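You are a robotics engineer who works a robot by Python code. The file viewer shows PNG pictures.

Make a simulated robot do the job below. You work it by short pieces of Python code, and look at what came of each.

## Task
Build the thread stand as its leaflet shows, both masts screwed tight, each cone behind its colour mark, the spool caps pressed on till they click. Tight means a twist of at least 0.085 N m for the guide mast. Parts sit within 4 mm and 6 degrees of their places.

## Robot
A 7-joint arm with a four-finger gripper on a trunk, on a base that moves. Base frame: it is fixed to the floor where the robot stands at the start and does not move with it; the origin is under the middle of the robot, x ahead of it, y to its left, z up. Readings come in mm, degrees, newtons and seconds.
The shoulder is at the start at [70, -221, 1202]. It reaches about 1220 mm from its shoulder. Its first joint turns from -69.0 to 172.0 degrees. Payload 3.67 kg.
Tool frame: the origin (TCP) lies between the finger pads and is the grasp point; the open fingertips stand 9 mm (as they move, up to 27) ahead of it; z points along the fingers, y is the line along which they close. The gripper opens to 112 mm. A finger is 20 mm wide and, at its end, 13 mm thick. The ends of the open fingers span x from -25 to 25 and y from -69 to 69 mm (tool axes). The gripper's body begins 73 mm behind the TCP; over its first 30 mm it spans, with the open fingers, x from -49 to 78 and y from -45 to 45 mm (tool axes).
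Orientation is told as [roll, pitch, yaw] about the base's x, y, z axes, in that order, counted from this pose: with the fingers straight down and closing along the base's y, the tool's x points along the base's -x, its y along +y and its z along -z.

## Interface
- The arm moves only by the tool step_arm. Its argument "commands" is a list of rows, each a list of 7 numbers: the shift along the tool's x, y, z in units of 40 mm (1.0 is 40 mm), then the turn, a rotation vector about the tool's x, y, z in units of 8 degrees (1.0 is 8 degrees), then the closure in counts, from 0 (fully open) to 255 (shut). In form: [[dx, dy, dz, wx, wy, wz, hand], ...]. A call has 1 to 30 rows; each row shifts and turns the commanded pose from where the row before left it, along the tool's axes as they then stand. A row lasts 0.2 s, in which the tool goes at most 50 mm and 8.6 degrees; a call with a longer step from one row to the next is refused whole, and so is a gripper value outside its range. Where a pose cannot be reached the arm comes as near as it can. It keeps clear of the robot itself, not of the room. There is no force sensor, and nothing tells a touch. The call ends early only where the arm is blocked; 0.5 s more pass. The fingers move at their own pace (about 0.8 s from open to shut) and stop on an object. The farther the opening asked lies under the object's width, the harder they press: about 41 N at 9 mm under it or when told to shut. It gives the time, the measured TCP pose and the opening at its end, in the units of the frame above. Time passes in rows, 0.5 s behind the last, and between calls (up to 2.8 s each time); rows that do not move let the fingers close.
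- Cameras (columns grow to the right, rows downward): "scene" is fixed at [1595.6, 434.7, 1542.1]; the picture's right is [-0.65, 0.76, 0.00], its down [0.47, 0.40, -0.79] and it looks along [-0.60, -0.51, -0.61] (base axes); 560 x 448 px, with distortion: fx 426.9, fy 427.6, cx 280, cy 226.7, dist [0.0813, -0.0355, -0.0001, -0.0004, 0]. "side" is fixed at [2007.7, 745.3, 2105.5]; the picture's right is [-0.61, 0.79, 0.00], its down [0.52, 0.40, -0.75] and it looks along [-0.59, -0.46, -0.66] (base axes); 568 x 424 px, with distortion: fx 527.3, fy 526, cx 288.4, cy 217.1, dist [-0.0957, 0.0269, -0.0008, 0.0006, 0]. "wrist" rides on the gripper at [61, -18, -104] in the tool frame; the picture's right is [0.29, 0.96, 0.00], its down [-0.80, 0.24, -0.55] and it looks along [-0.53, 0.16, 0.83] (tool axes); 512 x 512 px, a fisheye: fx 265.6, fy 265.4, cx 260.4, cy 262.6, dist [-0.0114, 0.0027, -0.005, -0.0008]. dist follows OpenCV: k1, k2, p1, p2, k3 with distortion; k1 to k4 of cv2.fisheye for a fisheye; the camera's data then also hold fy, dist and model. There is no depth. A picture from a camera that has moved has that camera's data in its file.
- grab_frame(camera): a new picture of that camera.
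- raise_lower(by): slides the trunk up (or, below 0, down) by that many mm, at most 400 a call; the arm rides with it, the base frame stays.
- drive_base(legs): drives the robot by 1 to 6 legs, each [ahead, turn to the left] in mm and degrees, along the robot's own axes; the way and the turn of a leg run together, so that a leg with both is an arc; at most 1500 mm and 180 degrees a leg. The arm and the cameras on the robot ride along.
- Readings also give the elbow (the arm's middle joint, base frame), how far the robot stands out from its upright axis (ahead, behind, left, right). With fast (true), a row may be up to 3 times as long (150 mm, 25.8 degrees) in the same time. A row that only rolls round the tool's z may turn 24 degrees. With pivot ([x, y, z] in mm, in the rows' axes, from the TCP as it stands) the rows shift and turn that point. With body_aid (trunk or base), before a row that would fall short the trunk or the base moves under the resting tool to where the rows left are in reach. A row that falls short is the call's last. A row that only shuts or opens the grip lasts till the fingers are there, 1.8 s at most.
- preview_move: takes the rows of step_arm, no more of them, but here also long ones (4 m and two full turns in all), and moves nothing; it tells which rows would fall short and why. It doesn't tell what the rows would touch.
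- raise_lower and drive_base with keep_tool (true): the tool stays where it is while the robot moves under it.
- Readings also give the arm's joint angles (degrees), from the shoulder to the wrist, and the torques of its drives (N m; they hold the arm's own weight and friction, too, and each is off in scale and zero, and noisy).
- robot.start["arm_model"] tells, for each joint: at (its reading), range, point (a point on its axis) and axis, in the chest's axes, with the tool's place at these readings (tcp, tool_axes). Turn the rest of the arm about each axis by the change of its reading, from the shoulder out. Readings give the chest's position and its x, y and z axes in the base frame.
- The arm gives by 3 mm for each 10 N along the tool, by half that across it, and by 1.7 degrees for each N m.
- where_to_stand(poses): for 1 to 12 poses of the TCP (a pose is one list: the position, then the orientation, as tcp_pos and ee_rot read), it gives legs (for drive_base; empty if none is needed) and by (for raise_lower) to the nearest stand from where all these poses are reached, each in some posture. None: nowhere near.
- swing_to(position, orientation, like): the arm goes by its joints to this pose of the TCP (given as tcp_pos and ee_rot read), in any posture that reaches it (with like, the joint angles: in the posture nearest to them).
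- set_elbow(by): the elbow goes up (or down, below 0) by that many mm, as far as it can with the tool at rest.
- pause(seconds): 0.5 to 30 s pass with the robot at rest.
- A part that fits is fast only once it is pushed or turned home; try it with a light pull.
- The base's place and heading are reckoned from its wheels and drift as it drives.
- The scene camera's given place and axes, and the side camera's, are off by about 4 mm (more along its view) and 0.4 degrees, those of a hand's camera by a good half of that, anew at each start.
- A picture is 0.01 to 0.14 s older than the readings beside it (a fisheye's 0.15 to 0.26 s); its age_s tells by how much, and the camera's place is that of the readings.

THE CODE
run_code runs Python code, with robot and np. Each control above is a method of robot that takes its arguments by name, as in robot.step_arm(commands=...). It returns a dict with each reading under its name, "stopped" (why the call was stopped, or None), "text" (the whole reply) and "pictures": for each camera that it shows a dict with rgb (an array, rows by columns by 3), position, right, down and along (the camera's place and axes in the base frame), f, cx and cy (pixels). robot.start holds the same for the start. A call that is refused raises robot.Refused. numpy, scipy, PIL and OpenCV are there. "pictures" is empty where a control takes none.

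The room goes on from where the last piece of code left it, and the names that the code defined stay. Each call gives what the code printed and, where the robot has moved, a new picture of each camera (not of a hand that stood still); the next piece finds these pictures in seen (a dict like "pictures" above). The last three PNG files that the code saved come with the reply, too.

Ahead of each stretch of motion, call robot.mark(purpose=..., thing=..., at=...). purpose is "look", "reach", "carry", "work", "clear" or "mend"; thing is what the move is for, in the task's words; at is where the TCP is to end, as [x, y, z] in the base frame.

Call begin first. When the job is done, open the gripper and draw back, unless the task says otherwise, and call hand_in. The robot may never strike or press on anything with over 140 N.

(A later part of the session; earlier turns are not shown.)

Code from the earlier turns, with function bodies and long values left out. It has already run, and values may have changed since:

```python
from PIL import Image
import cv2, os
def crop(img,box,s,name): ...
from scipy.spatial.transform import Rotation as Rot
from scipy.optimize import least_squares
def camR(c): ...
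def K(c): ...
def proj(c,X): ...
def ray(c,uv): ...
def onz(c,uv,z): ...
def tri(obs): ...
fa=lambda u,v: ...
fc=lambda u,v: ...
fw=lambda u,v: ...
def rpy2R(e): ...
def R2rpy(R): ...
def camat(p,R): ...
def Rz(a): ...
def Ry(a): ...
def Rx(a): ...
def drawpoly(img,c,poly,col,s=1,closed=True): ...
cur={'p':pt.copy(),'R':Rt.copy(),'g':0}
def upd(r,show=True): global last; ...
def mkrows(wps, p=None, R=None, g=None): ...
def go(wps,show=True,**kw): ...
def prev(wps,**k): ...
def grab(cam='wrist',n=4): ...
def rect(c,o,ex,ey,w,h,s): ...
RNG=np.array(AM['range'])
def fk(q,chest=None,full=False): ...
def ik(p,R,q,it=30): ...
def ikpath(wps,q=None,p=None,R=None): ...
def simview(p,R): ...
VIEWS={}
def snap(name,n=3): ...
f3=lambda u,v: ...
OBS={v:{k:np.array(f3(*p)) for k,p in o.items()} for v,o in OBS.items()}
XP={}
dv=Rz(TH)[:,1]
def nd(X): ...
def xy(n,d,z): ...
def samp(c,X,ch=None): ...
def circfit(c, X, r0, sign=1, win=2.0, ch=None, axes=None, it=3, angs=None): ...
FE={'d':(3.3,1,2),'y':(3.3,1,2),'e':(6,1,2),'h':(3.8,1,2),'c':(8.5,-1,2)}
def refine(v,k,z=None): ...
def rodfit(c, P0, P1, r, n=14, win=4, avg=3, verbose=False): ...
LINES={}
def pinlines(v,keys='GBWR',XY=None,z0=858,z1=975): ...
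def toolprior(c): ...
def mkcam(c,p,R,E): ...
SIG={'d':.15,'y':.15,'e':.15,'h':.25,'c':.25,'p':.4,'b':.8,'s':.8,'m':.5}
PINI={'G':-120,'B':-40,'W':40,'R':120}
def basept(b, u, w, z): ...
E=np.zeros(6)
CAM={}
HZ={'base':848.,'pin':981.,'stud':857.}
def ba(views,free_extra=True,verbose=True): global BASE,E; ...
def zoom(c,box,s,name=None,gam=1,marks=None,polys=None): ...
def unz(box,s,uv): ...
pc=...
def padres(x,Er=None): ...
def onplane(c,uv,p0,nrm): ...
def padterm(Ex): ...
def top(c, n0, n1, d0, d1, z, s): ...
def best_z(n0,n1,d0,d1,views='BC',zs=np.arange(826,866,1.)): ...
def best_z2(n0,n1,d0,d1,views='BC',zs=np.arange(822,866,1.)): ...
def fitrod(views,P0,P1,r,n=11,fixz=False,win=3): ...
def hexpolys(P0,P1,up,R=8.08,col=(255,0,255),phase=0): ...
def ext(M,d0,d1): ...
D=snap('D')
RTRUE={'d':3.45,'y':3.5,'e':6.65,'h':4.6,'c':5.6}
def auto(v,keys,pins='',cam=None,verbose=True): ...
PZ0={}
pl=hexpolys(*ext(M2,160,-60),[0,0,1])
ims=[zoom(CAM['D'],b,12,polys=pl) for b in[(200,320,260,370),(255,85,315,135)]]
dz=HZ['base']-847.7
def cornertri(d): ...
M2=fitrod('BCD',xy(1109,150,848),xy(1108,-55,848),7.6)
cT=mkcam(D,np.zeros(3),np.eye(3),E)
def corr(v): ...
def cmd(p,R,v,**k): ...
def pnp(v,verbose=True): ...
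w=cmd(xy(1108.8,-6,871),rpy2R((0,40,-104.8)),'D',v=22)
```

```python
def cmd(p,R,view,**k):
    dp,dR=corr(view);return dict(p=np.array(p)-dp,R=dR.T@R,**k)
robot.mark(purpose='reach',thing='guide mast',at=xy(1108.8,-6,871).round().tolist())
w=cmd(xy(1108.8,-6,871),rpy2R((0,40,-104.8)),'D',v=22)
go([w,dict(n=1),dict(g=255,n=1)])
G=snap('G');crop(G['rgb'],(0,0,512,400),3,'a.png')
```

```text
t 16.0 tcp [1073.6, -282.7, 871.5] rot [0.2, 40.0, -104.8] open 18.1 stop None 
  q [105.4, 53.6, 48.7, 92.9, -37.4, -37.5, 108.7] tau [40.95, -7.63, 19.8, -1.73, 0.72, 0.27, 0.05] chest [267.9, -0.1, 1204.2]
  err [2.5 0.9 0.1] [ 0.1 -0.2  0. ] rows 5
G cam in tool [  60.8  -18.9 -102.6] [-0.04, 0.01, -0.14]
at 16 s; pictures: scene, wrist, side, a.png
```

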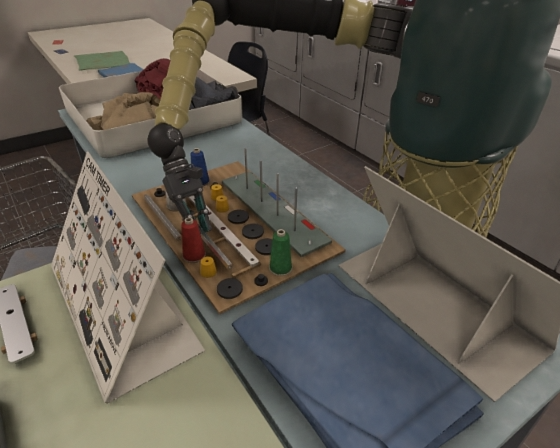

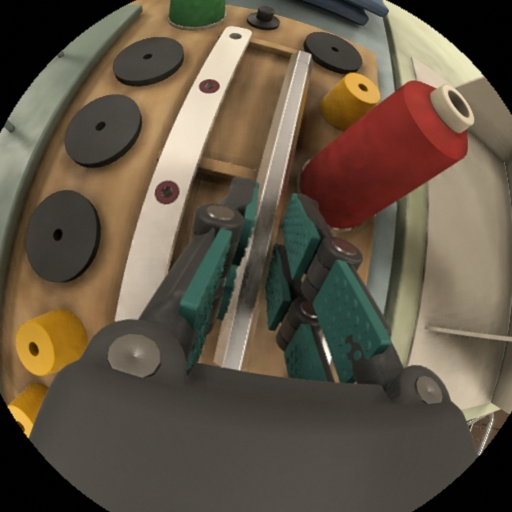

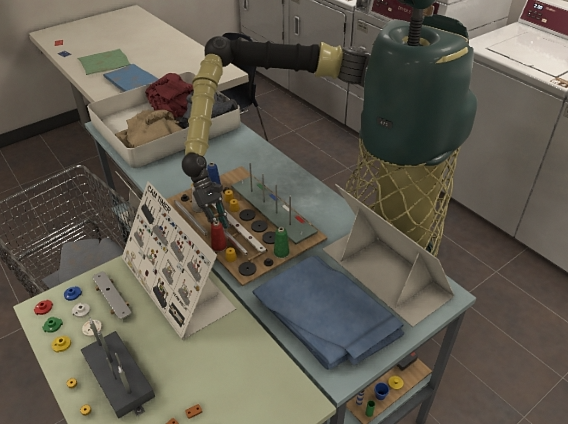

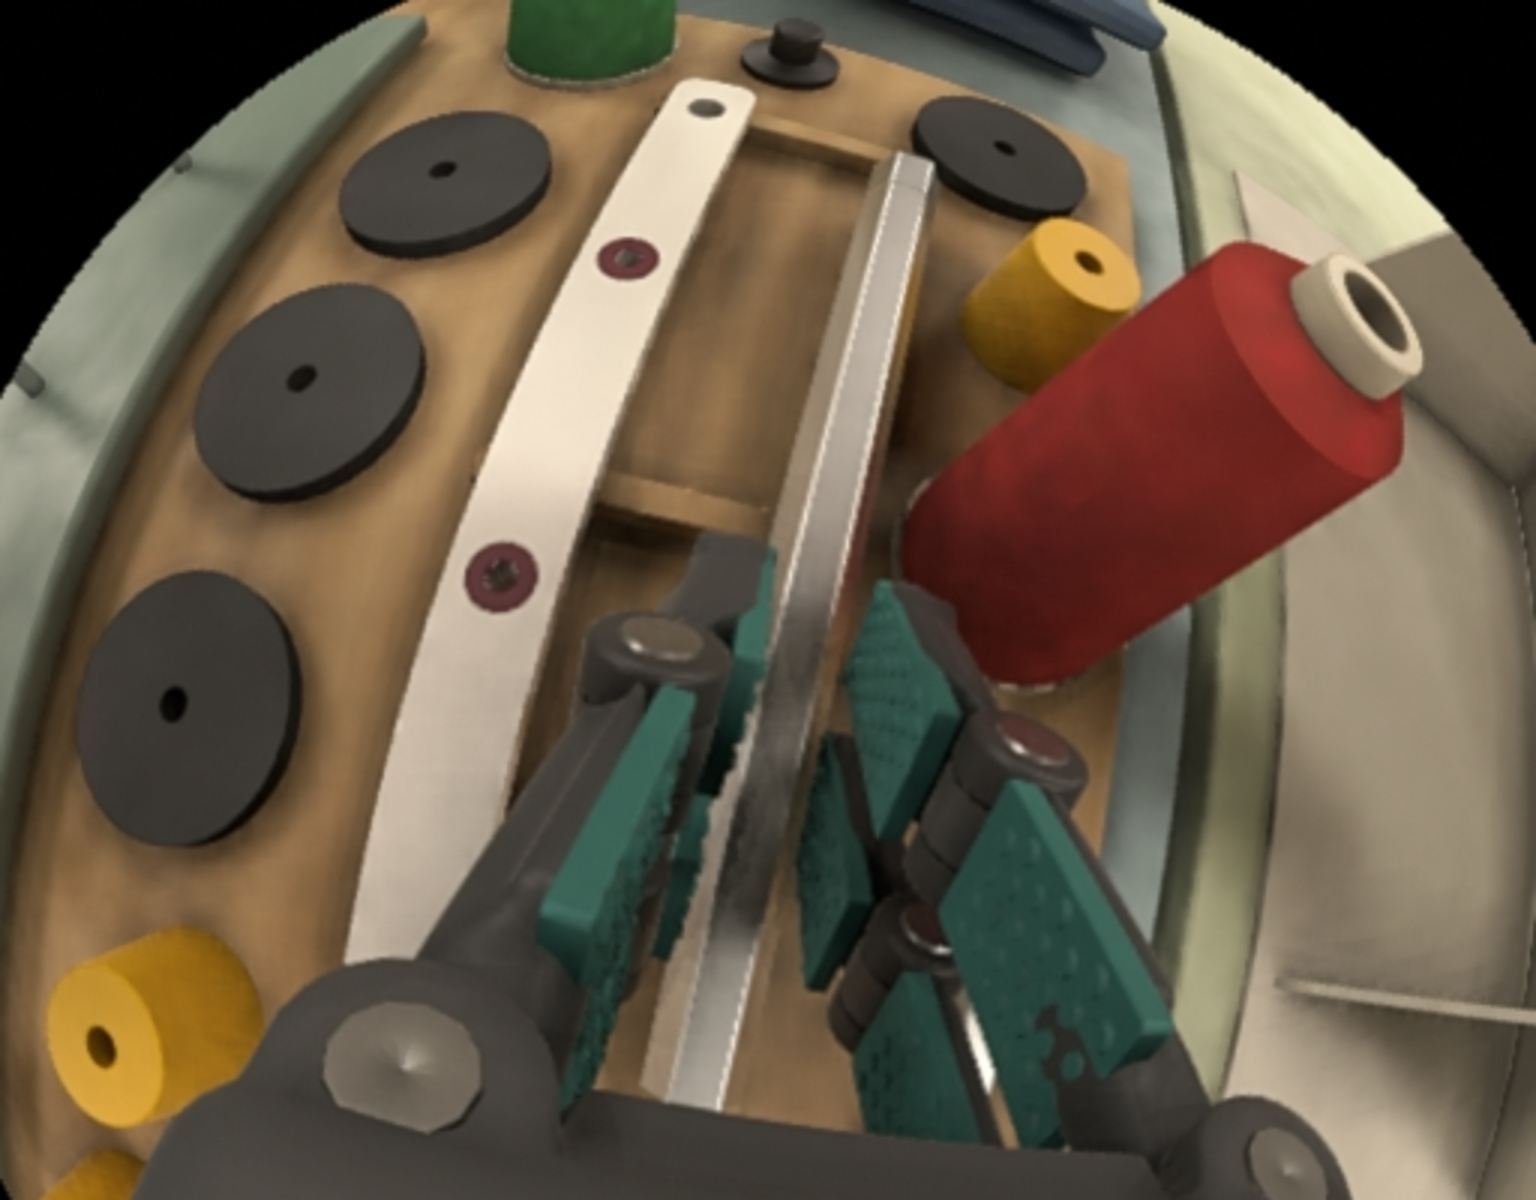

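```python
def locate(v,keys,pins='',verbose=False):
    auto(v,keys,'',verbose=verbose);pnp(v,False);OBS[v]={};auto(v,keys,pins,cam=CAM[v],verbose=verbose);return pnp(v)
locate('G',['d1','d2','d3','d4','y2','y3','e3','e4','h2'])
ba('ABCDG',verbose=False)
def mastpolys(P0,a,up,col=(255,0,255),L=220):
    a=a/np.linalg.norm(a);e1=np.cross(a,up);e1/=np.linalg.norm(e1);e2=np.cross(e1,a)
    an=np.radians(np.arange(7)*60);ring=8.08*(np.cos(an)[:,None]*e1+np.sin(an)[:,None]*e2)
    return [(P0+ring,col),(P0+a*14+ring,col),(P0+a*L+ring,col)]
P0=xy(1109.7,160.7,846.5);P1=xy(1108.5,-60,846.5)
pl=mastpolys(P0,P1-P0,[0,0,1])
ims=[zoom(CAM[v],b,12,polys=pl) for v,b in[('G',(280,40,325,85)),('D',(260,90,305,135)),('C',(345,55,390,100))]]
ims2=[zoom(CAM[v],b,12,polys=pl) for v,b in[('G',(205,335,250,380)),('D',(205,320,250,365)),('C',(240,205,285,250))]]
Image.fromarray(np.vstack([np.hstack(ims),np.hstack(ims2)])).save('a.png')
o=rodfit(CAM['G'],P0-dv*10,P0-dv*110,7.6,n=8);print([(float(round(x[1],1)),float(round(x[2],1))) for x in o])
```

```text
G true [1109.    -4.1  870.1] [0.2, 39.93, -104.73] dpose [-0.93, -0.34, -0.8, -0.04, 0.02, 0.01] sd [0.08, 0.06, 0.12, 0.05, 0.05, 0.02] true-cmd [ 1.   1.3 -1.3] 
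   {'d1': (0.1, 0.0), 'd2': (-0.0, 0.0), 'd3': (-0.0, -0.0), 'd4': (0.1, 0.1), 'y2': (-0.0, 0.0), 'y3': (-0.0, -0.0), 'e3': (0.0, -0.1), 'e4': (-0.0, 0.1), 'h2': (-0.0, -0.1)}
E [-0.81, -0.93, 5.57, -0.2, 0.11, -0.07] sd [0.17, 0.2, 0.21, 0.06, 0.06, 0.08]
base [877.07, -215.29, -14.66] [843.3 976.1 851.8  43.8] sd [0.39, 0.4, 0.09, 0.63, 0.45, 1.35, 0.26] {'c': np.float64(941.4), 'd': np.float64(838.0), 'e': np.float64(847.2), 'y': np.float64(866.1)}
A dpose [-0.37, 0.08, 0.12, 0.08, -0.06, 0.01] true-cmd [ 1.7 -0.2 -2.1] [0.05, -0.09, 0.31]
B dpose [-0.04, -0.21, 0.19, 0.07, -0.0, -0.03] true-cmd [ 2.1 -1.3  0.5] [0.31, -0.03, 0.07]
C dpose [1.45, -0.01, -0.2, 0.01, 0.03, -0.03] true-cmd [ 2.9  0.1 -0.4] [0.16, -0.16, 0.25]
D dpose [0.13, 0.42, 0.46, 0.01, -0.03, 0.02] true-cmd [ 0.8 -0.7 -0.3] [0.16, -0.06, 0.13]
G dpose [-0.72, -0.26, -0.63, -0.03, 0.02, 0.01] true-cmd [ 1.5  1.1 -1.1] [0.05, -0.19, 0.08]
[(-0.7, 7.5), (-1.0, 7.7), (-1.0, 7.6), (-1.2, 7.5), (-1.3, 7.6), (-1.4, 7.5), (-1.5, 7.6), (-1.7, 7.6)]
at 16 s; pictures: a.png
```

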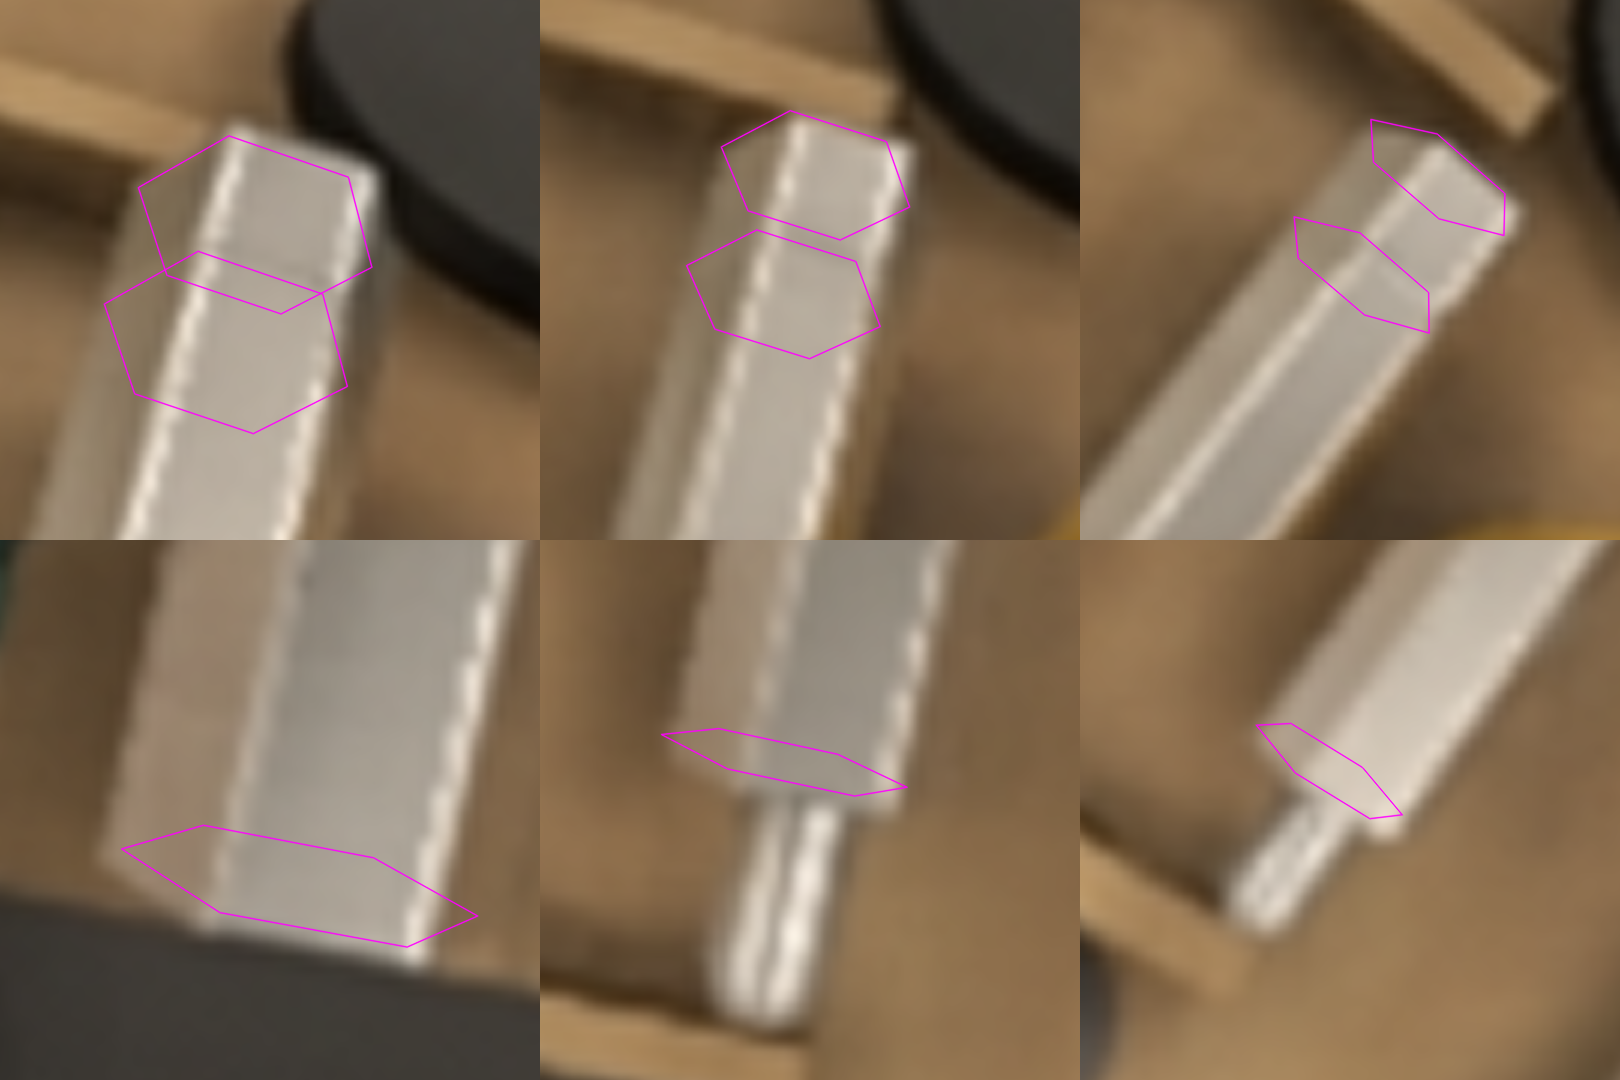

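```python
RH=9.24
def mframe(P0,a,up):
    a=a/np.linalg.norm(a);e1=np.cross(a,up);e1/=np.linalg.norm(e1);e2=np.cross(e1,a);return a,e1,e2
def mvert(P0,a,up,ang,s,ph=0):
    a,e1,e2=mframe(P0,a,up);return P0+a*s+RH*(np.cos(np.radians(ang+ph))*e1+np.sin(np.radians(ang+ph))*e2)
def mastpolys(P0,a,up,col=(255,0,255),L=221,ph=0):
    return [(np.array([mvert(P0,a,up,k*60,s,ph) for k in range(7)]),col) for s in(0,14,L)]
print(nd(mframe(P0,P1-P0,[0,0,1])[1]))
u12=lambda b,p:unz(np.array(b),12,p)
# angle 0 is toward -n (left in the pictures)
mo=[('D',0,0,u12((260,90),(180,150))),('D',60,0,u12((260,90),(259,117))),('D',120,0,u12((260,90),(372,149))),
('C',0,0,u12((345,55),(288,125))),('C',60,0,u12((345,55),(360,139))),('C',120,0,u12((345,55),(440,208))),
('D',0,1,u12((205,320),(132,215))),('D',60,1,u12((205,320),(205,250))),('D',120,1,u12((205,320),(348,275))),('C',120,1,u12((240,205),(312,300)))]
def res(x):
    A0=xy(*x[:3]);A1=xy(*x[3:6]);L=np.linalg.norm(A1-A0)
    return np.concatenate([proj(CAM[v],mvert(A0,A1-A0,[0,0,1],an,e*L))[0]-uv for v,an,e,uv in mo]+[[(x[2]-847.3)/2,(x[5]-847.3)/2]])
s=least_squares(res,[1110,160,847,1109,-60,847]);print(s.x,s.fun.round(1));ML=np.linalg.norm(s.x[:3]-s.x[3:]);print(ML)
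pre=s.x.copy()
mg=[(0,0,u12((280,40),(135,182))),(60,0,u12((280,40),(238,124))),(120,0,u12((280,40),(377,169))),(0,1,u12((205,335),(97,318))),(60,1,u12((205,335),(208,392)))]
def res(x):
    A0=xy(*x[:3]);A1=xy(*x[3:6]);L=np.linalg.norm(A1-A0)
    return np.concatenate([proj(CAM['G'],mvert(A0,A1-A0,[0,0,1],an,e*L))[0]-uv for an,e,uv in mg]+[[(L-ML)*3,((x[2]+x[5])/2-847.3)*2,(x[1]-pre[1])*1]])
s=least_squares(res,pre);print(s.x,s.fun.round(1))
Tp,TR=CAM['G']['Tp'],CAM['G']['TR']
mb=TR.T@(xy(*s.x[:3])-Tp);ma=TR.T@(xy(*s.x[3:])-xy(*s.x[:3]));ma/=np.linalg.norm(ma);mup=TR.T@[0,0,1.]
print('bottom in tool',mb,'axis',ma.round(4).tolist(),'contact',mb+ma*168)
```

```text
[-1.  0.  0.]
[1110.9  159.8  846.7 1110.3  -60.   847.1] [-0.   0.3 -0.  -0.5 -0.2 -0.2 -0.1  0.   0.2  0.3  0.   0.2 -0.2 -0.5  0.1 -0.1  0.3  0.3 -0.3  0.3 -0.3 -0.1]
219.77848849856701
[1110.5  159.9  847.5 1108.6  -59.8  847.1] [-0.  -0.   0.1 -0.1 -0.   0.1 -0.1  0.   0.   0.1 -0.1 -0.1  0.2]
bottom in tool [111.    0.3 122.7] axis [-0.7678, -0.003, -0.6407] contact [-18.   -0.2  15.1]
at 16 s; pictures: none, as the robot has not moved
```

```python
def minrot(a,b):
    a=np.array(a,float)/np.linalg.norm(a);b=np.array(b,float)/np.linalg.norm(b);v=np.cross(a,b);s=np.linalg.norm(v)
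    return np.eye(3) if s<1e-9 else Rot.from_rotvec(v/s*np.arctan2(s,a@b)).as_matrix()
def Rplace(psi,ma,pitch=-50):
    R=rpy2R((0,pitch,psi));return minrot(R@ma,[0,0,1])@R
def swingR(Ra,Rb,s,sign):
    # tool z goes the short way, the roll about it goes the way of sign
    M=minrot(Ra[:,2],Rb[:,2]);rv=Rot.from_matrix(M).as_rotvec();Q=(M@Ra).T@Rb;a=np.degrees(np.arctan2(Q[1,0],Q[0,0]))
    if sign and a*sign<0:a+=360*sign
    return Rot.from_rotvec(rv*s).as_matrix()@Ra@Rz(a*s)
def bez(P,s):
    P=[np.array(p,float) for p in P]
    while len(P)>1:P=[a+(b-a)*s for a,b in zip(P,P[1:])]
    return P[0]
# obstacles as upright cylinders: name:(x,y,r,top)
def obst():
    o={'pin'+k:(*XP['p'+k][:2],3,HZ['pin']) for k in PINI}
    for k in('cBlue','cGreen','cRed','cWhite'):
        if k not in GONE:o[k]=(*XP[k][:2],22,942)
    o.update(EXTRA);return o
GONE=set();EXTRA={}
def boxpts(x,y,z,n=(5,5,4)): return np.array(np.meshgrid(np.linspace(*x,n[0]),np.linspace(*y,n[1]),np.linspace(*z,n[2]))).reshape(3,-1).T
def handpts(op):
    tip=ftip(op);h=op/2;P=[]
    for s in(-1,1):
        P.append(boxpts((-25,25),(s*h,s*(h+13)),(tip-48,tip),(8,3,6)))
        P.append(boxpts((-29,29),(s*(h+3),s*(h+21)),(tip-60,tip-44),(8,3,3)))
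        for t in np.linspace(0,1,5): P.append(boxpts((-25,25),(s*((h+2)*(1-t)+22*t),s*((h+21)*(1-t)+44*t)),((tip-52)*(1-t)-76*t,)*2,(8,3,1)))
    P.append(boxpts((-49,49),(-45,45),(-165,-73),(12,12,10)));P.append(boxpts((45,80),(-36,0),(-135,-88),(5,5,5)))
    return np.vstack(P)
def ftip(op): return 27-18.3*(np.clip((op-20)/92,0,1))**2.1
def clear(X,skip=()):
    best=(1e9,'')
    for k,(x,y,r,t) in obst().items():
        if k in skip: continue
        dr=np.hypot(X[:,0]-x,X[:,1]-y)-r;dz=X[:,2]-t
        d=np.where((dr<0)&(dz<0),np.maximum(dr,dz),np.hypot(np.maximum(dr,0),np.maximum(dz,0))).min()
        if d<best[0]:best=(round(float(d)),k)
    return best
def check(wps,op,held=None,skip=(),every=3,q=None,skiph=()):
    q=np.array(last['joint angles']) if q is None else q;H=handpts(op);p,R=cur['p'],cur['R'];mm=999;ch=(999,'');cm=(999,'')
    for i,w in enumerate(wps):
        p1=np.array(w.get('p',p));R1=w.get('R',R);st=(np.linalg.norm(p1-p),np.degrees(np.linalg.norm(Rot.from_matrix(R.T@R1).as_rotvec())))
        p,R=p1,R1;q=ik(p,R,q);m=np.minimum(q-RNG[:,0],RNG[:,1]-q).min();mm=min(mm,m)
        a=clear(p+H@R.T,skip);b=clear(p+held@R.T,tuple(skip)+tuple(skiph)) if held is not None else (999,'');ch=min(ch,a);cm=min(cm,b)
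        if every and(i%every==0 or i==len(wps)-1):print(i,nd(p),R2rpy(R).round(0),'step %.0f %.1f'%st,'q',q.round(0),'hand',a,'held',b,'' if held is None else (p+held@R.T)[:,2].min().round(0))
    print('min joint margin',round(mm),'hand',ch,'held',cm);return q
mastpts=mb+np.linspace(0,236,40)[:,None]*ma
S1=XP['s1'][:2]
Rp=Rplace(135,ma);Tf=np.r_[S1,872]-Rp@mb
T0=cur['p']+[0,0,115];Ra=cur['R']
N=29
sw=[dict(p=bez([T0,xy(1100,-30,1130),xy(950,-190,1260),Tf+[0,0,150],Tf],(i/N)),R=swingR(Ra,Rp,min(1,i/(N-1)),-1),n=1) for i in range(1,N+1)]
q=check([dict(p=T0)]+sw,18,mastpts,every=2)
orb=[dict(p=np.r_[S1,850]-Rplace(a,ma)@mb,R=Rplace(a,ma)) for a in range(135,-1,-15)]
check(orb,18,None,q=q,every=1);
```

```text
0 [1108.    -5.4  986.4] [  -0.   40. -105.] step 115 0.0 q [116.  55.  48.  96. -38. -44. 115.] hand (39, 'cRed') held (33, 'cRed') 963.0
2 [1102.1  -15.6 1025.4] [ 10.  38. -84.] step 21 8.2 q [117.  57.  52.  95. -39. -52. 101.] hand (73, 'cRed') held (74, 'cRed') 999.0
4 [1090.   -31.4 1062.2] [ 19.  35. -65.] step 21 8.2 q [117.  59.  55.  95. -40. -59.  87.] hand (111, 'cRed') held (114, 'cWhite') 1031.0
6 [1073.6  -50.7 1095.6] [ 26.  30. -46.] step 21 8.2 q [118.  61.  59.  95. -41. -66.  73.] hand (140, 'cWhite') held (108, 'pinW') 1056.0
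8 [1054.5  -71.9 1124.5] [ 32.  24. -29.] step 20 8.2 q [119.  64.  62.  96. -41. -72.  58.] hand (158, 'cWhite') held (105, 'pinW') 1075.0
10 [1034.   -93.3 1148. ] [ 36.  18. -14.] step 19 8.2 q [119.  66.  65.  96. -40. -78.  43.] hand (174, 'pinG') held (111, 'pinB') 1087.0
12 [1013.3 -113.9 1165.5] [39. 10.  1.] step 16 8.2 q [119.  68.  67.  97. -40. -84.  28.] hand (178, 'pinG') held (123, 'pinG') 1091.0
14 [ 993.5 -132.6 1176.2] [41.  2. 16.] step 14 8.2 q [118.  70.  70.  98. -39. -88.  13.] hand (182, 'pinG') held (121, 'pinG') 1088.0
16 [ 975.4 -148.7 1180. ] [41. -6. 30.] step 12 8.2 q [117.  71.  72.  98. -39. -92.  -3.] hand (183, 'pinG') held (124, 'pinG') 1076.0
18 [ 959.6 -161.9 1176.5] [ 41. -15.  44.] step 10 8.2 q [116.  73.  74.  99. -38. -95. -19.] hand (179, 'pinG') held (125, 'pinG') 1058.0
20 [ 946.4 -171.9 1165.8] [ 38. -24.  58.] step 10 8.2 q [114.  74.  75. 100. -38. -98. -35.] hand (168, 'pinG') held (121, 'pinG') 1033.0
22 [ 936.3 -178.7 1148. ] [ 34. -33.  73.] step 11 8.2 q [ 111.   74.   76.  100.  -38. -100.  -52.] hand (151, 'pinG') held (110, 'pinG') 1002.0
24 [ 929.1 -182.7 1123.4] [ 26. -40.  91.] step 14 8.2 q [ 108.   74.   76.  101.  -38. -101.  -69.] hand (129, 'pinG') held (93, 'pinG') 968.0
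26 [ 924.7 -184.5 1092.5] [ 15. -47. 111.] step 16 8.2 q [ 104.   74.   77.  100.  -39. -101.  -87.] hand (102, 'pinG') held (76, 'pinG') 930.0
28 [ 922.7 -184.9 1056. ] [ -0. -50. 135.] step 19 8.2 q [ 100.   73.   77.  100.  -40. -102. -105.] hand (73, 'pinG') held (62, 'pinG') 892.0
29 [ 922.5 -184.9 1035.8] [ -0. -50. 135.] step 20 0.0 q [  99.   73.   76.  100.  -41. -101. -107.] hand (62, 'pinG') held (62, 'pinG') 872.0
min joint margin 13 hand (39, 'cRed') held (33, 'cRed')
0 [ 922.5 -184.9 1013.8] [ -0. -50. 135.] step 295 138.5 q [  97.   73.   76.   99.  -42.  -99. -108.] hand (50, 'pinG') held (999, '') 
1 [ 918.8 -189.6 1013.8] [ -0. -50. 120.] step 6 15.0 q [ 98.  78.  76. 103. -40. -90. -99.] hand (53, 'pinG') held (999, '') 
2 [ 913.9 -193.2 1013.8] [ -0. -50. 105.] step 6 15.0 q [ 98.  84.  76. 107. -40. -80. -90.] hand (57, 'pinG') held (999, '') 
3 [ 908.3 -195.5 1013.8] [ -0. -50.  90.] step 6 15.0 q [ 99.  90.  76. 113. -43. -69. -79.] hand (61, 'pinG') held (999, '') 
4 [ 902.3 -196.2 1013.8] [ -0. -50.  75.] step 6 15.0 q [ 99.  95.  76. 119. -49. -58. -66.] hand (63, 'pinG') held (999, '') 
5 [ 896.4 -195.3 1013.8] [ -0. -50.  60.] step 6 15.0 q [ 98. 100.  77. 126. -59. -47. -49.] hand (61, 'pinG') held (999, '') 
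6 [ 890.8 -192.9 1013.8] [ -0. -50.  45.] step 6 15.0 q [ 95. 103.  79. 132. -76. -38. -25.] hand (57, 'pinG') held (999, '') 
7 [ 886.1 -189.2 1013.8] [ -0. -50.  30.] step 6 15.0 q [  92.  104.   81.  138. -102.  -36.    9.] hand (53, 'pinG') held (999, '') 
8 [ 882.5 -184.3 1013.8] [ -0. -50.  15.] step 6 15.0 q [  94.  102.   79.  144. -127.  -44.   41.] hand (50, 'pinG') held (999, '') 
9 [ 880.2 -178.7 1013.8] [ -0. -50.   0.] step 6 15.0 q [  95.   97.   76.  148. -142.  -58.   65.] hand (46, 'pinG') held (999, '') 
min joint margin -4 hand (46, 'pinG') held (999, '')
at 16 s; pictures: none, as the robot has not moved
```

```python
OFF=np.array([1.7,-0.2,-0.7])
Tf=np.r_[S1,872]-Rp@mb-OFF
T0=cur['p']+[0,0,115]
sw=[dict(p=bez([T0,xy(1098,-35,1090),xy(955,-190,1170),Tf+[0,0,100],Tf],(i/N)),R=swingR(Ra,Rp,min(1,i/(N-1)),-1),n=1) for i in range(1,N+1)]
q=check([dict(p=T0)]+sw,18,mastpts,every=0)
prev([dict(p=T0,n=1)]+sw)
robot.mark(purpose='carry',thing='guide mast',at=Tf.round().tolist())
go([dict(p=cur['p']+[0,0,15],n=1),dict(p=T0,n=3)])
L1=snap('L1')
pl=[((CAM['G']['Tp']+p@CAM['G']['TR'].T),c) for p,c in mastpolys(mb,ma,mup,L=220)]
cT=mkcam(L1,np.zeros(3),np.eye(3),E);zoom(cT,(200,30,360,380),4,'a.png',polys=mastpolys(mb,ma,mup,L=220))
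print(last['opening'])
```

```text
min joint margin 14 hand (39, 'cRed') held (33, 'cRed')
30 every row is in reach
t 17.4 tcp [1071.9, -284.0, 985.4] rot [0.1, 40.0, -104.8] open 18.1 stop None 
  q [116.9, 55.0, 46.9, 95.7, -37.5, -44.0, 114.8] tau [40.24, -12.85, 21.05, -5.02, 1.17, 0.32, 0.08] chest [268.1, -1.4, 1200.7]
  err [ 0.8 -0.4 -1. ] [ 0.1 -0.1  0.1] rows 4
L1 cam in tool [  61.1  -17.1 -104. ] [0.01, 0.02, -0.01]
18.1
at 17 s; pictures: scene, wrist, side, a.png
```

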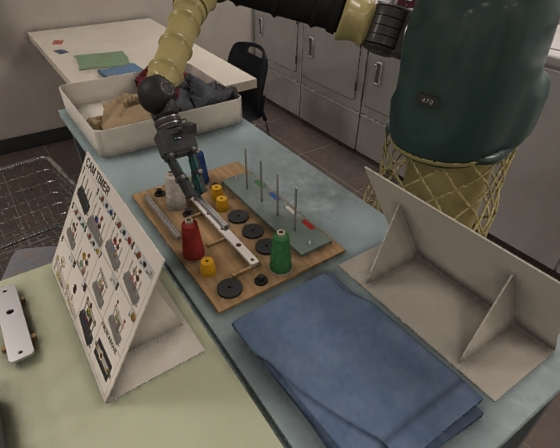

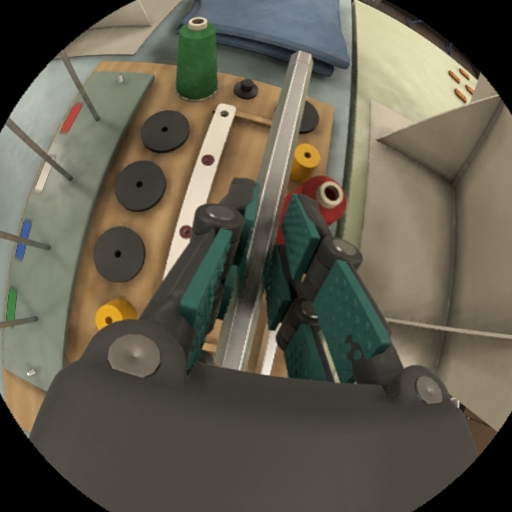

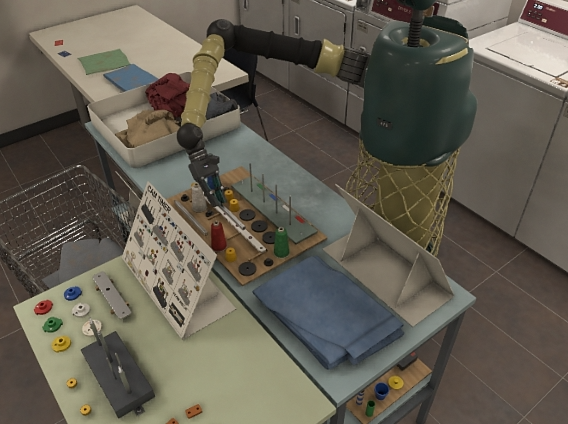

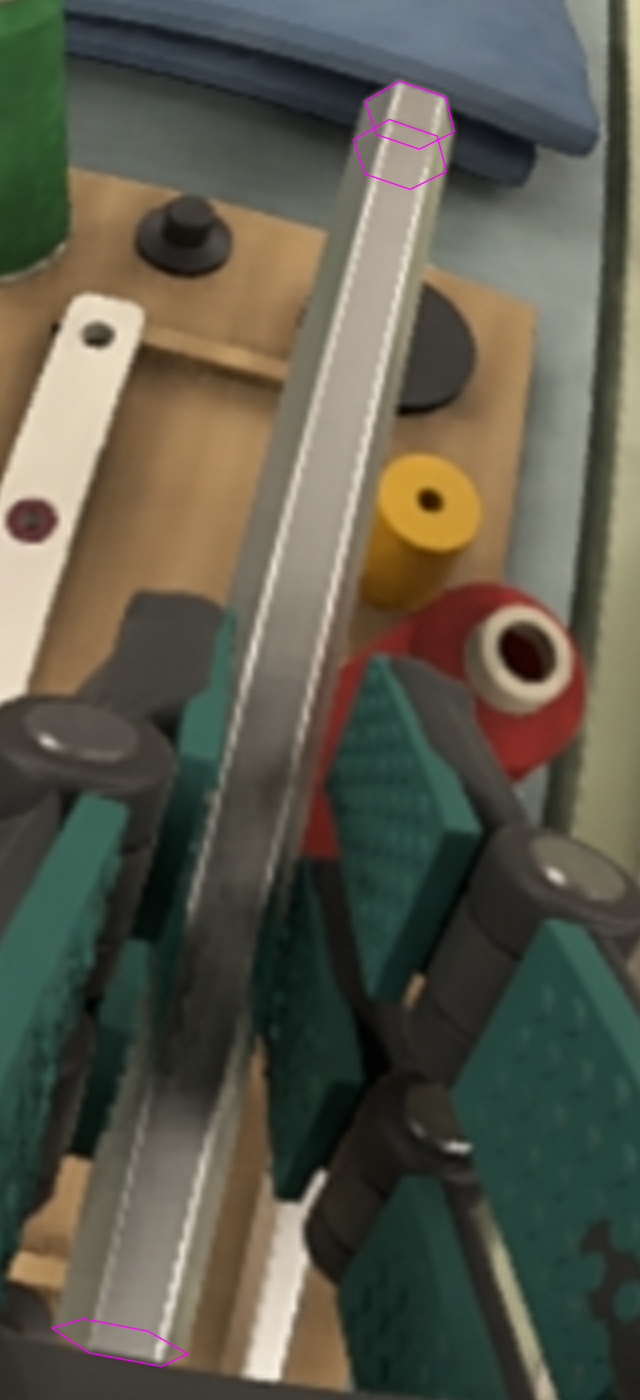

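```python
robot.mark(purpose='carry',thing='guide mast',at=Tf.round().tolist())
go(sw)
H1=snap('H1');crop(H1['rgb'],(0,0,512,400),3,'a.png')
cT=mkcam(H1,np.zeros(3),np.eye(3),E);zoom(cT,(265,10,345,90),12,'b.png',polys=mastpolys(mb,ma,mup,L=220));
```

```text
t 23.6 tcp [845.8, -410.2, 1036.2] rot [-0.4, -50.6, 135.2] open 18.1 stop None 
  q [100.5, 73.2, 74.5, 99.8, -40.0, -100.3, -106.9] tau [30.19, -6.26, 21.57, 0.47, 1.67, -0.48, 0.07] chest [267.6, -0.8, 1201.5]
  err [ 1.   0.3 -0.3] [ 0.4  0.3 -0.1] rows 29
H1 cam in tool [  61.6  -18.7 -104. ] [0.11, 0.01, -0.08]
at 24 s; pictures: scene, wrist, side, a.png, b.png
```

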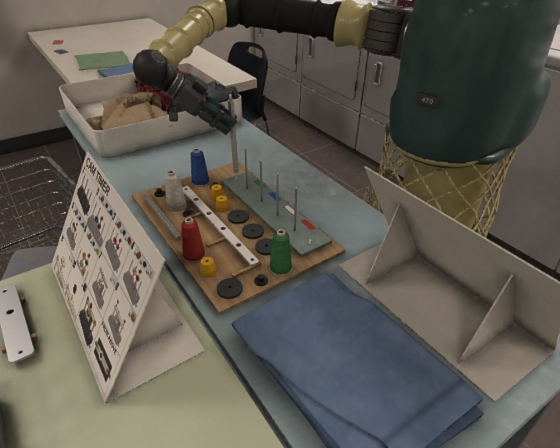

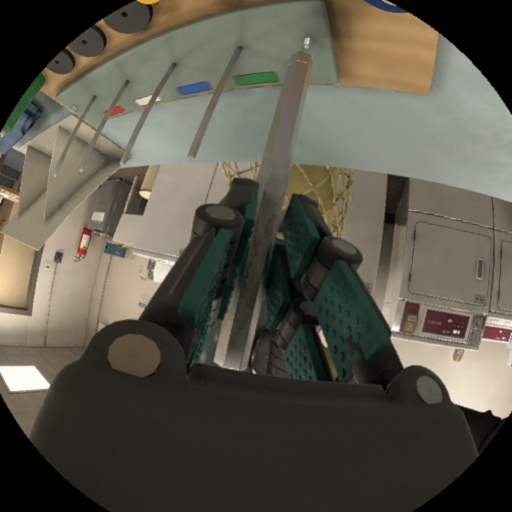

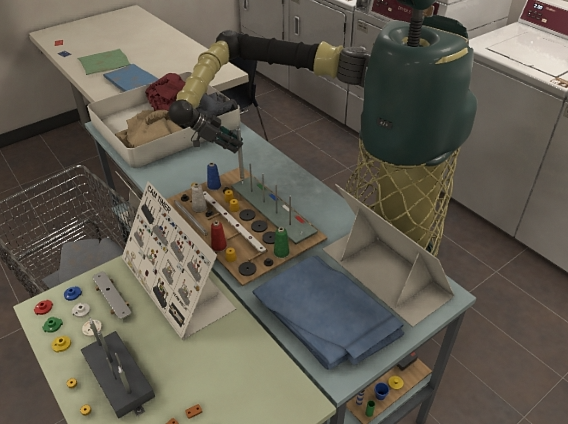

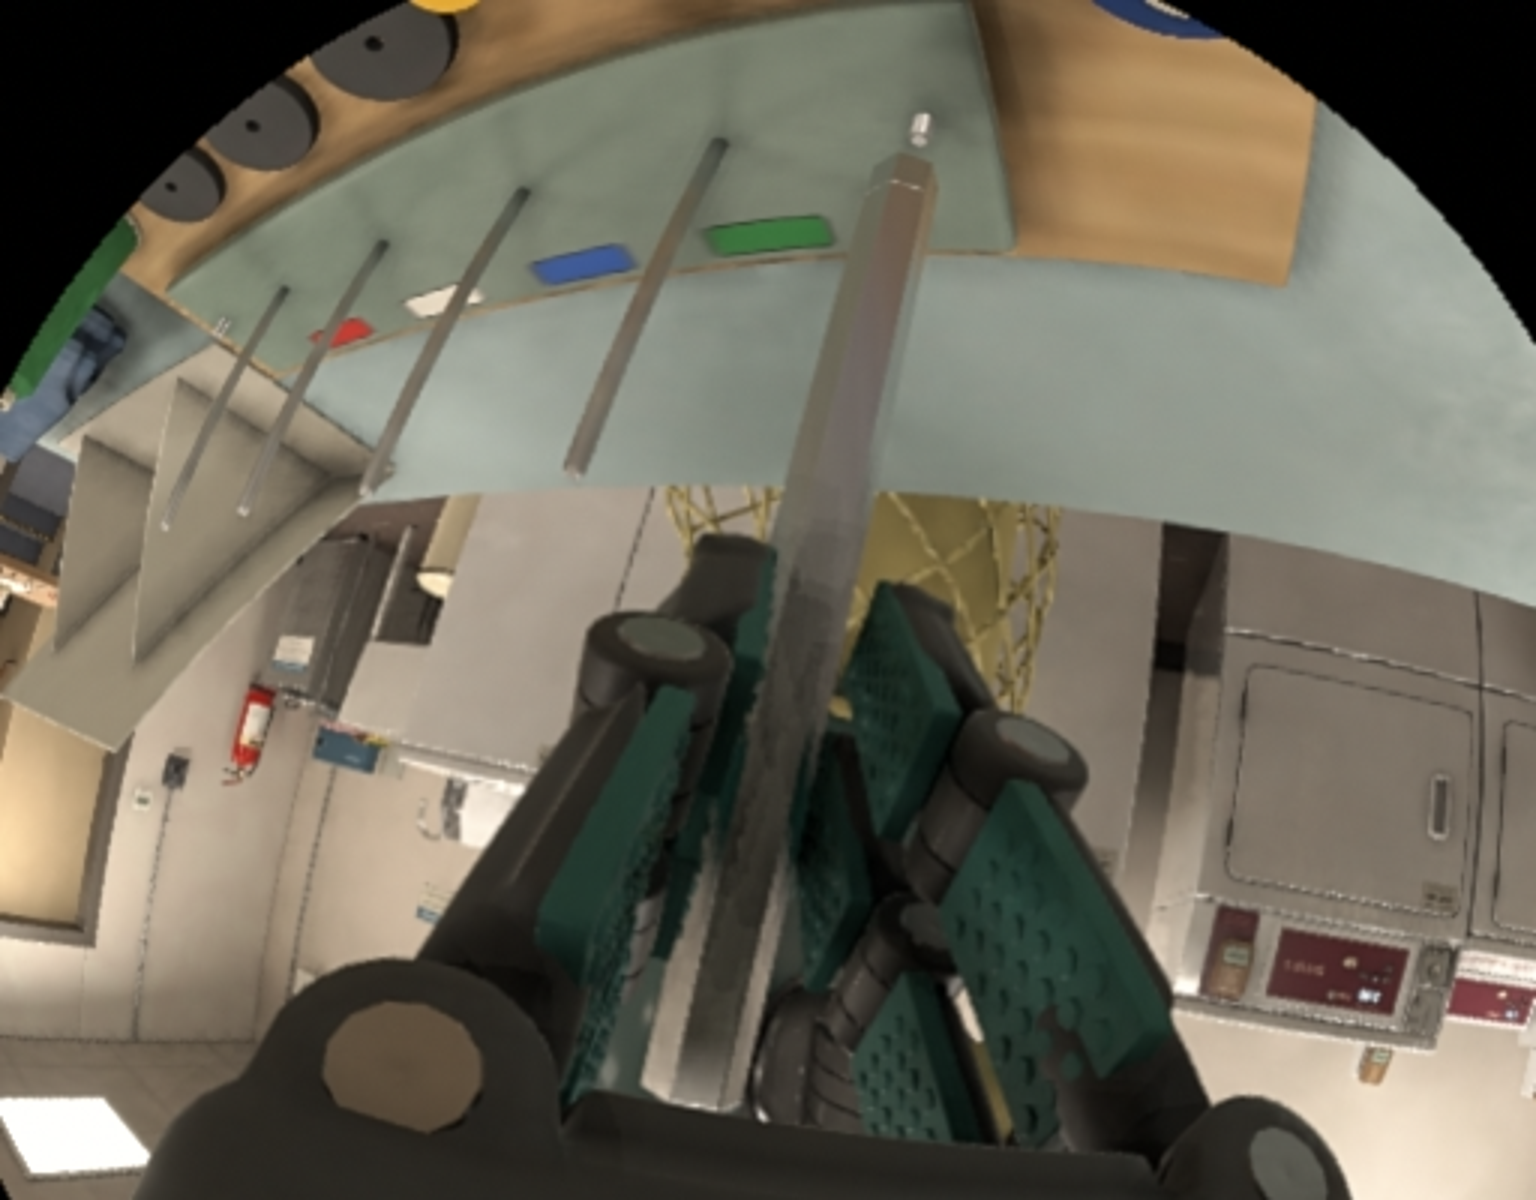

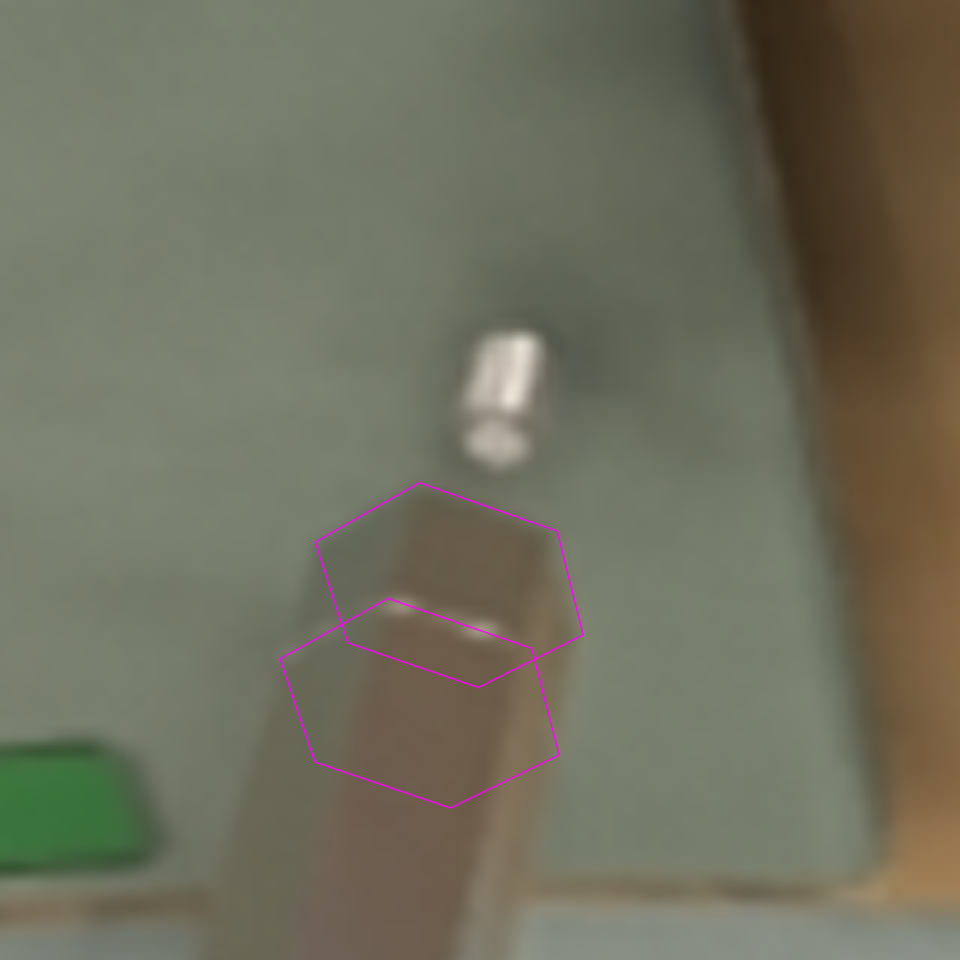

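```python
locate('L1',['d1','d2','d3','y2','y3','e3','e4','h2','cRed','cGreen'],'GBWR')
OBS['H1']={'pG':np.array(f3(574,470)),'pB':np.array(f3(366,489)),'pW':np.array(f3(244,513)),'pR':np.array(f3(166,525)),'mG':np.array(f3(769,235)),'mB':np.array(f3(583,264))}
auto('H1',['d1','d2','d3'],'');pnp('H1');auto('H1',['d1','d2','d3'],'GBWR',cam=CAM['H1']);pnp('H1')
def circ(X,r,e1=(1,0,0),e2=(0,1,0)):
    a=np.linspace(0,2*np.pi,33);return np.array(X)+r*(np.cos(a)[:,None]*np.array(e1)+np.sin(a)[:,None]*np.array(e2))
def studview(k,views,h=12):
    ims=[]
    for v in views:
        c=CAM[v];b=np.r_[XP[k][:2],HZ['base']];q=proj(c,b+[0,0,6])[0].round()
        ims.append(zoom(c,(q[0]-12,q[1]-12,q[0]+12,q[1]+12),13,polys=[(circ(b,3),(255,0,255)),(circ(b+[0,0,h],2.2),(0,255,255))]))
    return np.hstack(ims)
Image.fromarray(np.vstack([studview('s1',['A','B','D','L1','H1']),studview('s2',['A','B','D','L1','H1'])])).save('a.png')
```

```text
L1 true [1108.9   -6.   988. ] [0.21, 39.91, -104.71] dpose [-0.73, -0.38, 2.53, -0.11, -0.05, 0.01] sd [0.19, 0.15, 0.21, 0.06, 0.06, 0.03] true-cmd [ 0.8 -0.7  1.6] 
   {'d1': (0.0, -0.0), 'd2': (-0.1, 0.0), 'd3': (-0.0, 0.1), 'y2': (-0.0, 0.2), 'y3': (0.1, 0.0), 'e3': (0.2, 0.1), 'e4': (0.0, 0.0), 'h2': (-0.0, 0.0), 'cRed': (-0.2, -0.1), 'cGreen': (-0.2, -0.3), 'LG': 0.1, 'LB': 0.06, 'LW': 0.01, 'LR': -0.02}
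d1 r3.27 e0.11 [ 3.4 -1.2]  | d2 r3.20 e0.17 [ 2.6 -1.6]  | d3 r5.55 e0.08 [ 0.1 -0.2] BAD | 
H1 true [ 923.4 -184.9 1041.1] [-0.46, -50.46, 135.17] dpose [1.18, -0.79, 5.29, -0.08, -0.06, -0.07] sd [0.41, 0.46, 0.54, 0.09, 0.08, 0.09] true-cmd [2.6 0.2 4.5] 
   {'pG': (-0.0, 0.9), 'pB': (0.2, 1.0), 'pW': (-0.3, -0.5), 'pR': (-0.4, 0.7), 'mG': (-0.2, -1.1), 'mB': (-0.0, -0.6), 'd1': (-0.1, -0.1), 'd2': (0.4, -0.0)}
d1 r3.44 e0.08 [0.2 0. ]  | d2 r3.46 e0.08 [ 0.1 -0.3]  | d3 r3.33 e0.04 [ 0.1 -0.3]  | 
G [-0.  -0.1 -0.1 -0.2 -0.2 -0.2 -0.2 -0.2 -0.2 -0.3 -0.2 -0.2 -0.3 -0.3] 14
B [-0.  -0.1 -0.2 -0.2 -0.3 -0.2 -0.4 -0.3 -0.3 -0.3 -0.3 -0.3  2.3  0.1] 12
W [-0.3 -0.4 -0.3 -0.3 -0.4 -0.1 -0.4 -0.4 -0.5 -0.4 -0.1 -0.8 -0.4 -0.2] 13
R [-0.5 -0.4 -0.5 -0.6 -0.5 -0.6 -0.5 -0.6 -0.7 -0.6 -0.5 -0.6 -0.6 -0.6] 14
H1 true [ 923.5 -185.3 1041.3] [-0.57, -50.41, 135.35] dpose [1.12, -1.17, 5.57, -0.06, -0.14, 0.03] sd [0.33, 0.37, 0.36, 0.07, 0.06, 0.05] true-cmd [ 2.6 -0.2  4.8] 
   {'pG': (-0.3, 0.5), 'pB': (0.0, 0.6), 'pW': (-0.5, -0.9), 'pR': (-0.6, 0.3), 'mG': (-0.4, -1.1), 'mB': (-0.2, -0.7), 'd1': (-0.0, -0.2), 'd2': (-0.0, 0.0), 'd3': (-0.0, -0.1), 'LG': 0.0, 'LB': -0.02, 'LW': -0.0, 'LR': -0.08}
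at 24 s; pictures: a.png
```

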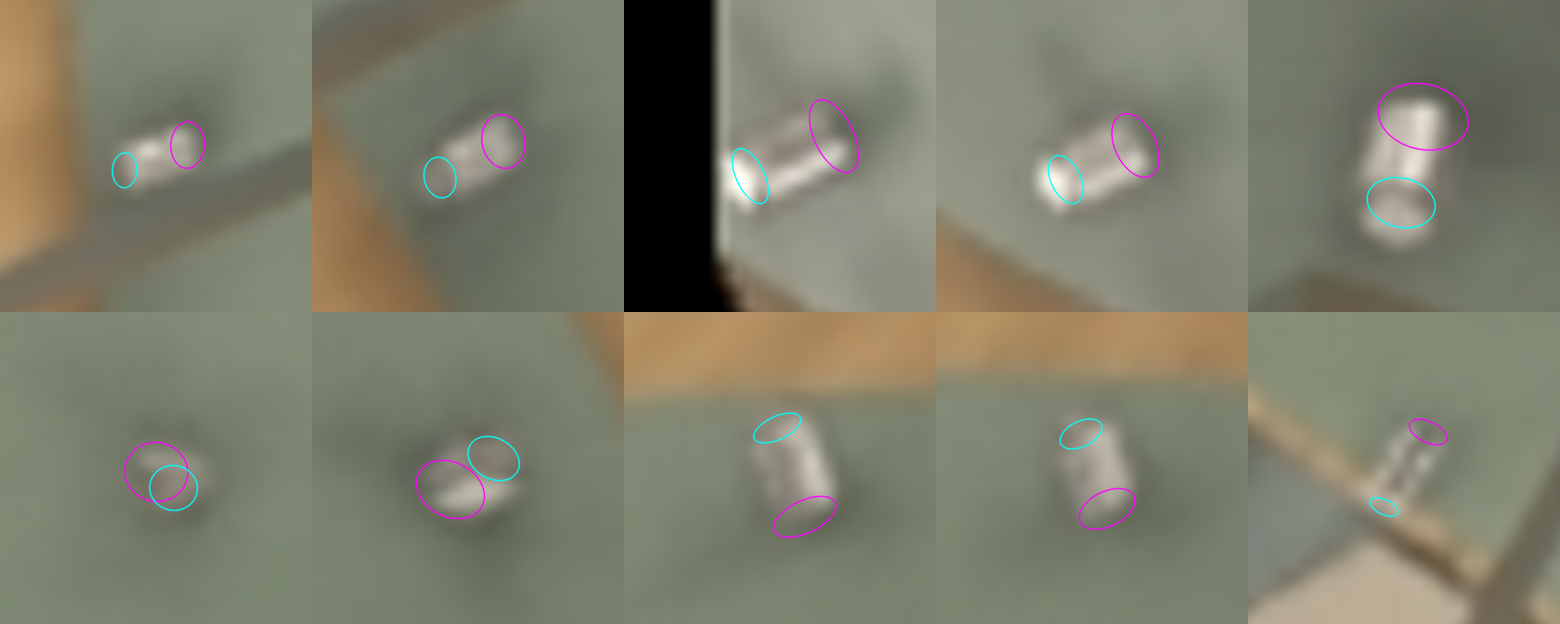

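```python
r=robot.grab_frame(camera='wrist');print(r['text']);print({k:v for k,v in r['pictures']['wrist'].items() if k!='rgb'})
print({k:v for k,v in H1.items() if k in('position','age_s')},{k:v for k,v in seen['wrist'].items() if k in('position','age_s')})
def shift(a,b,box):
    x0,y0,x1,y1=box;A_=a[y0:y1,x0:x1].mean(2).astype(np.float32);B_=b[y0:y1,x0:x1].mean(2).astype(np.float32)
    w=np.eye(2,3,dtype=np.float32);cc,w=cv2.findTransformECC(A_,B_,w,cv2.MOTION_TRANSLATION,(3,100,1e-6),None,3);return w[:,2].round(2).tolist(),round(cc,3)
print(shift(H1['rgb'],r['pictures']['wrist']['rgb'],(170,35,280,100)),shift(H1['rgb'],seen['wrist']['rgb'],(170,35,280,100)))
```

```text
taken
{'position': array([ 943.3, -481.7, 1054.7]), 'right': array([-0.5, -0.8, -0.2]), 'down': array([-0.2, -0.1,  1. ]), 'along': array([-0.8,  0.6, -0.1]), 'f': 265.6, 'cx': 260.4, 'cy': 262.6, 'fy': 265.4, 'dist': array([-0.,  0., -0., -0.]), 'model': 'fisheye', 'age_s': 0.215}
{'position': array([ 943.3, -481.7, 1054.7]), 'age_s': 0.215} {'position': array([ 943.3, -481.7, 1054.7]), 'age_s': 0.215}
([0.0, -0.009999999776482582], 1.0) ([-0.0, 0.0], 1.0)
at 24 s; pictures: none, as the robot has not moved
```

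```python
print({v:c['age_s'] for v,c in VIEWS.items()})
upd(robot.pause(seconds=0.5))
H2=snap('H2');print(shift(H1['rgb'],H2['rgb'],(170,35,280,100)),H2['age_s'])
OBS['H2']={};auto('H2',['d1','d2'],'');pnp('H2');auto('H2',['d1','d2','d3'],'GBWR',cam=CAM['H2']);pnp('H2')
Image.fromarray(np.vstack([studview('s1',['A','B','D','H1','H2']),studview('s2',['A','B','D','H1','H2'])])).save('a.png')
crop(H2['rgb'],(0,0,400,200),4,'b.png')
```

```text
{'A': 0.213, 'B': 0.208, 'C': 0.201, 'D': 0.195, 'G': 0.188, 'L1': 0.217, 'H1': 0.215}
t 24.1 tcp [846.0, -411.2, 1035.5] rot [-0.3, -50.4, 135.2] open 18.1 stop None 
  q [100.5, 73.2, 74.5, 99.8, -40.1, -100.3, -106.8] tau [30.47, -7.3, 20.18, 0.34, 1.71, -0.59, 0.02] chest [267.6, -0.7, 1201.5]
H2 cam in tool [  60.2  -18.  -103.7] [0.12, -0.05, -0.15]
([-1.7599999904632568, 3.1700000762939453], 0.962) 0.19
d1 r3.53 e0.06 [0.8 0.8]  | d2 r3.34 e0.07 [0.8 0.6]  | 
H2 true [ 923.  -185.3 1035.5] [-0.49, -50.32, 135.27] dpose [1.09, -0.24, -0.02, -0.0, -0.05, -0.05] sd [0.46, 0.58, 0.6, 0.08, 0.1, 0.09] true-cmd [ 2.2 -0.1 -1. ] 
   {'d1': (0.0, -0.0), 'd2': (-0.0, 0.0)}
d1 r3.53 e0.06 [-0.  0.]  | d2 r3.34 e0.07 [ 0. -0.]  | d3 r3.11 e0.08 [0.1 0. ]  | 
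G [ 0.2  0.1  0.1 -0.  -0.  -0.1  0.1  0.1 -0.  -0.  -0.  -0.  -0.  -0. ] 14
B [ 0.1 -0.  -0.  -0.  -0.  -0.  -0.  -0.   0.1 -0.  -0.   0.1  1.   0.4] 12
W [ 0.2  0.1 -0.  -0.   0.1 -0.  -0.   0.1  0.1 -0.   2.3  0.8  1.6  0.1] 11
R [ 0.2  0.2  0.1  0.2  0.2  0.2 -0.  -0.1  0.1  0.2  0.1  0.2  1.7  0.1] 13
H2 true [ 922.9 -185.3 1035.4] [-0.52, -50.33, 135.26] dpose [1.0, -0.18, -0.13, 0.02, -0.06, -0.08] sd [0.31, 0.34, 0.4, 0.07, 0.06, 0.05] true-cmd [ 2.1 -0.1 -1.1] 
   {'d1': (0.0, -0.0), 'd2': (0.0, 0.0), 'd3': (-0.0, 0.0), 'LG': 0.01, 'LB': -0.01, 'LW': -0.0, 'LR': 0.02}
at 24 s; pictures: scene, wrist, side, a.png, b.png
```

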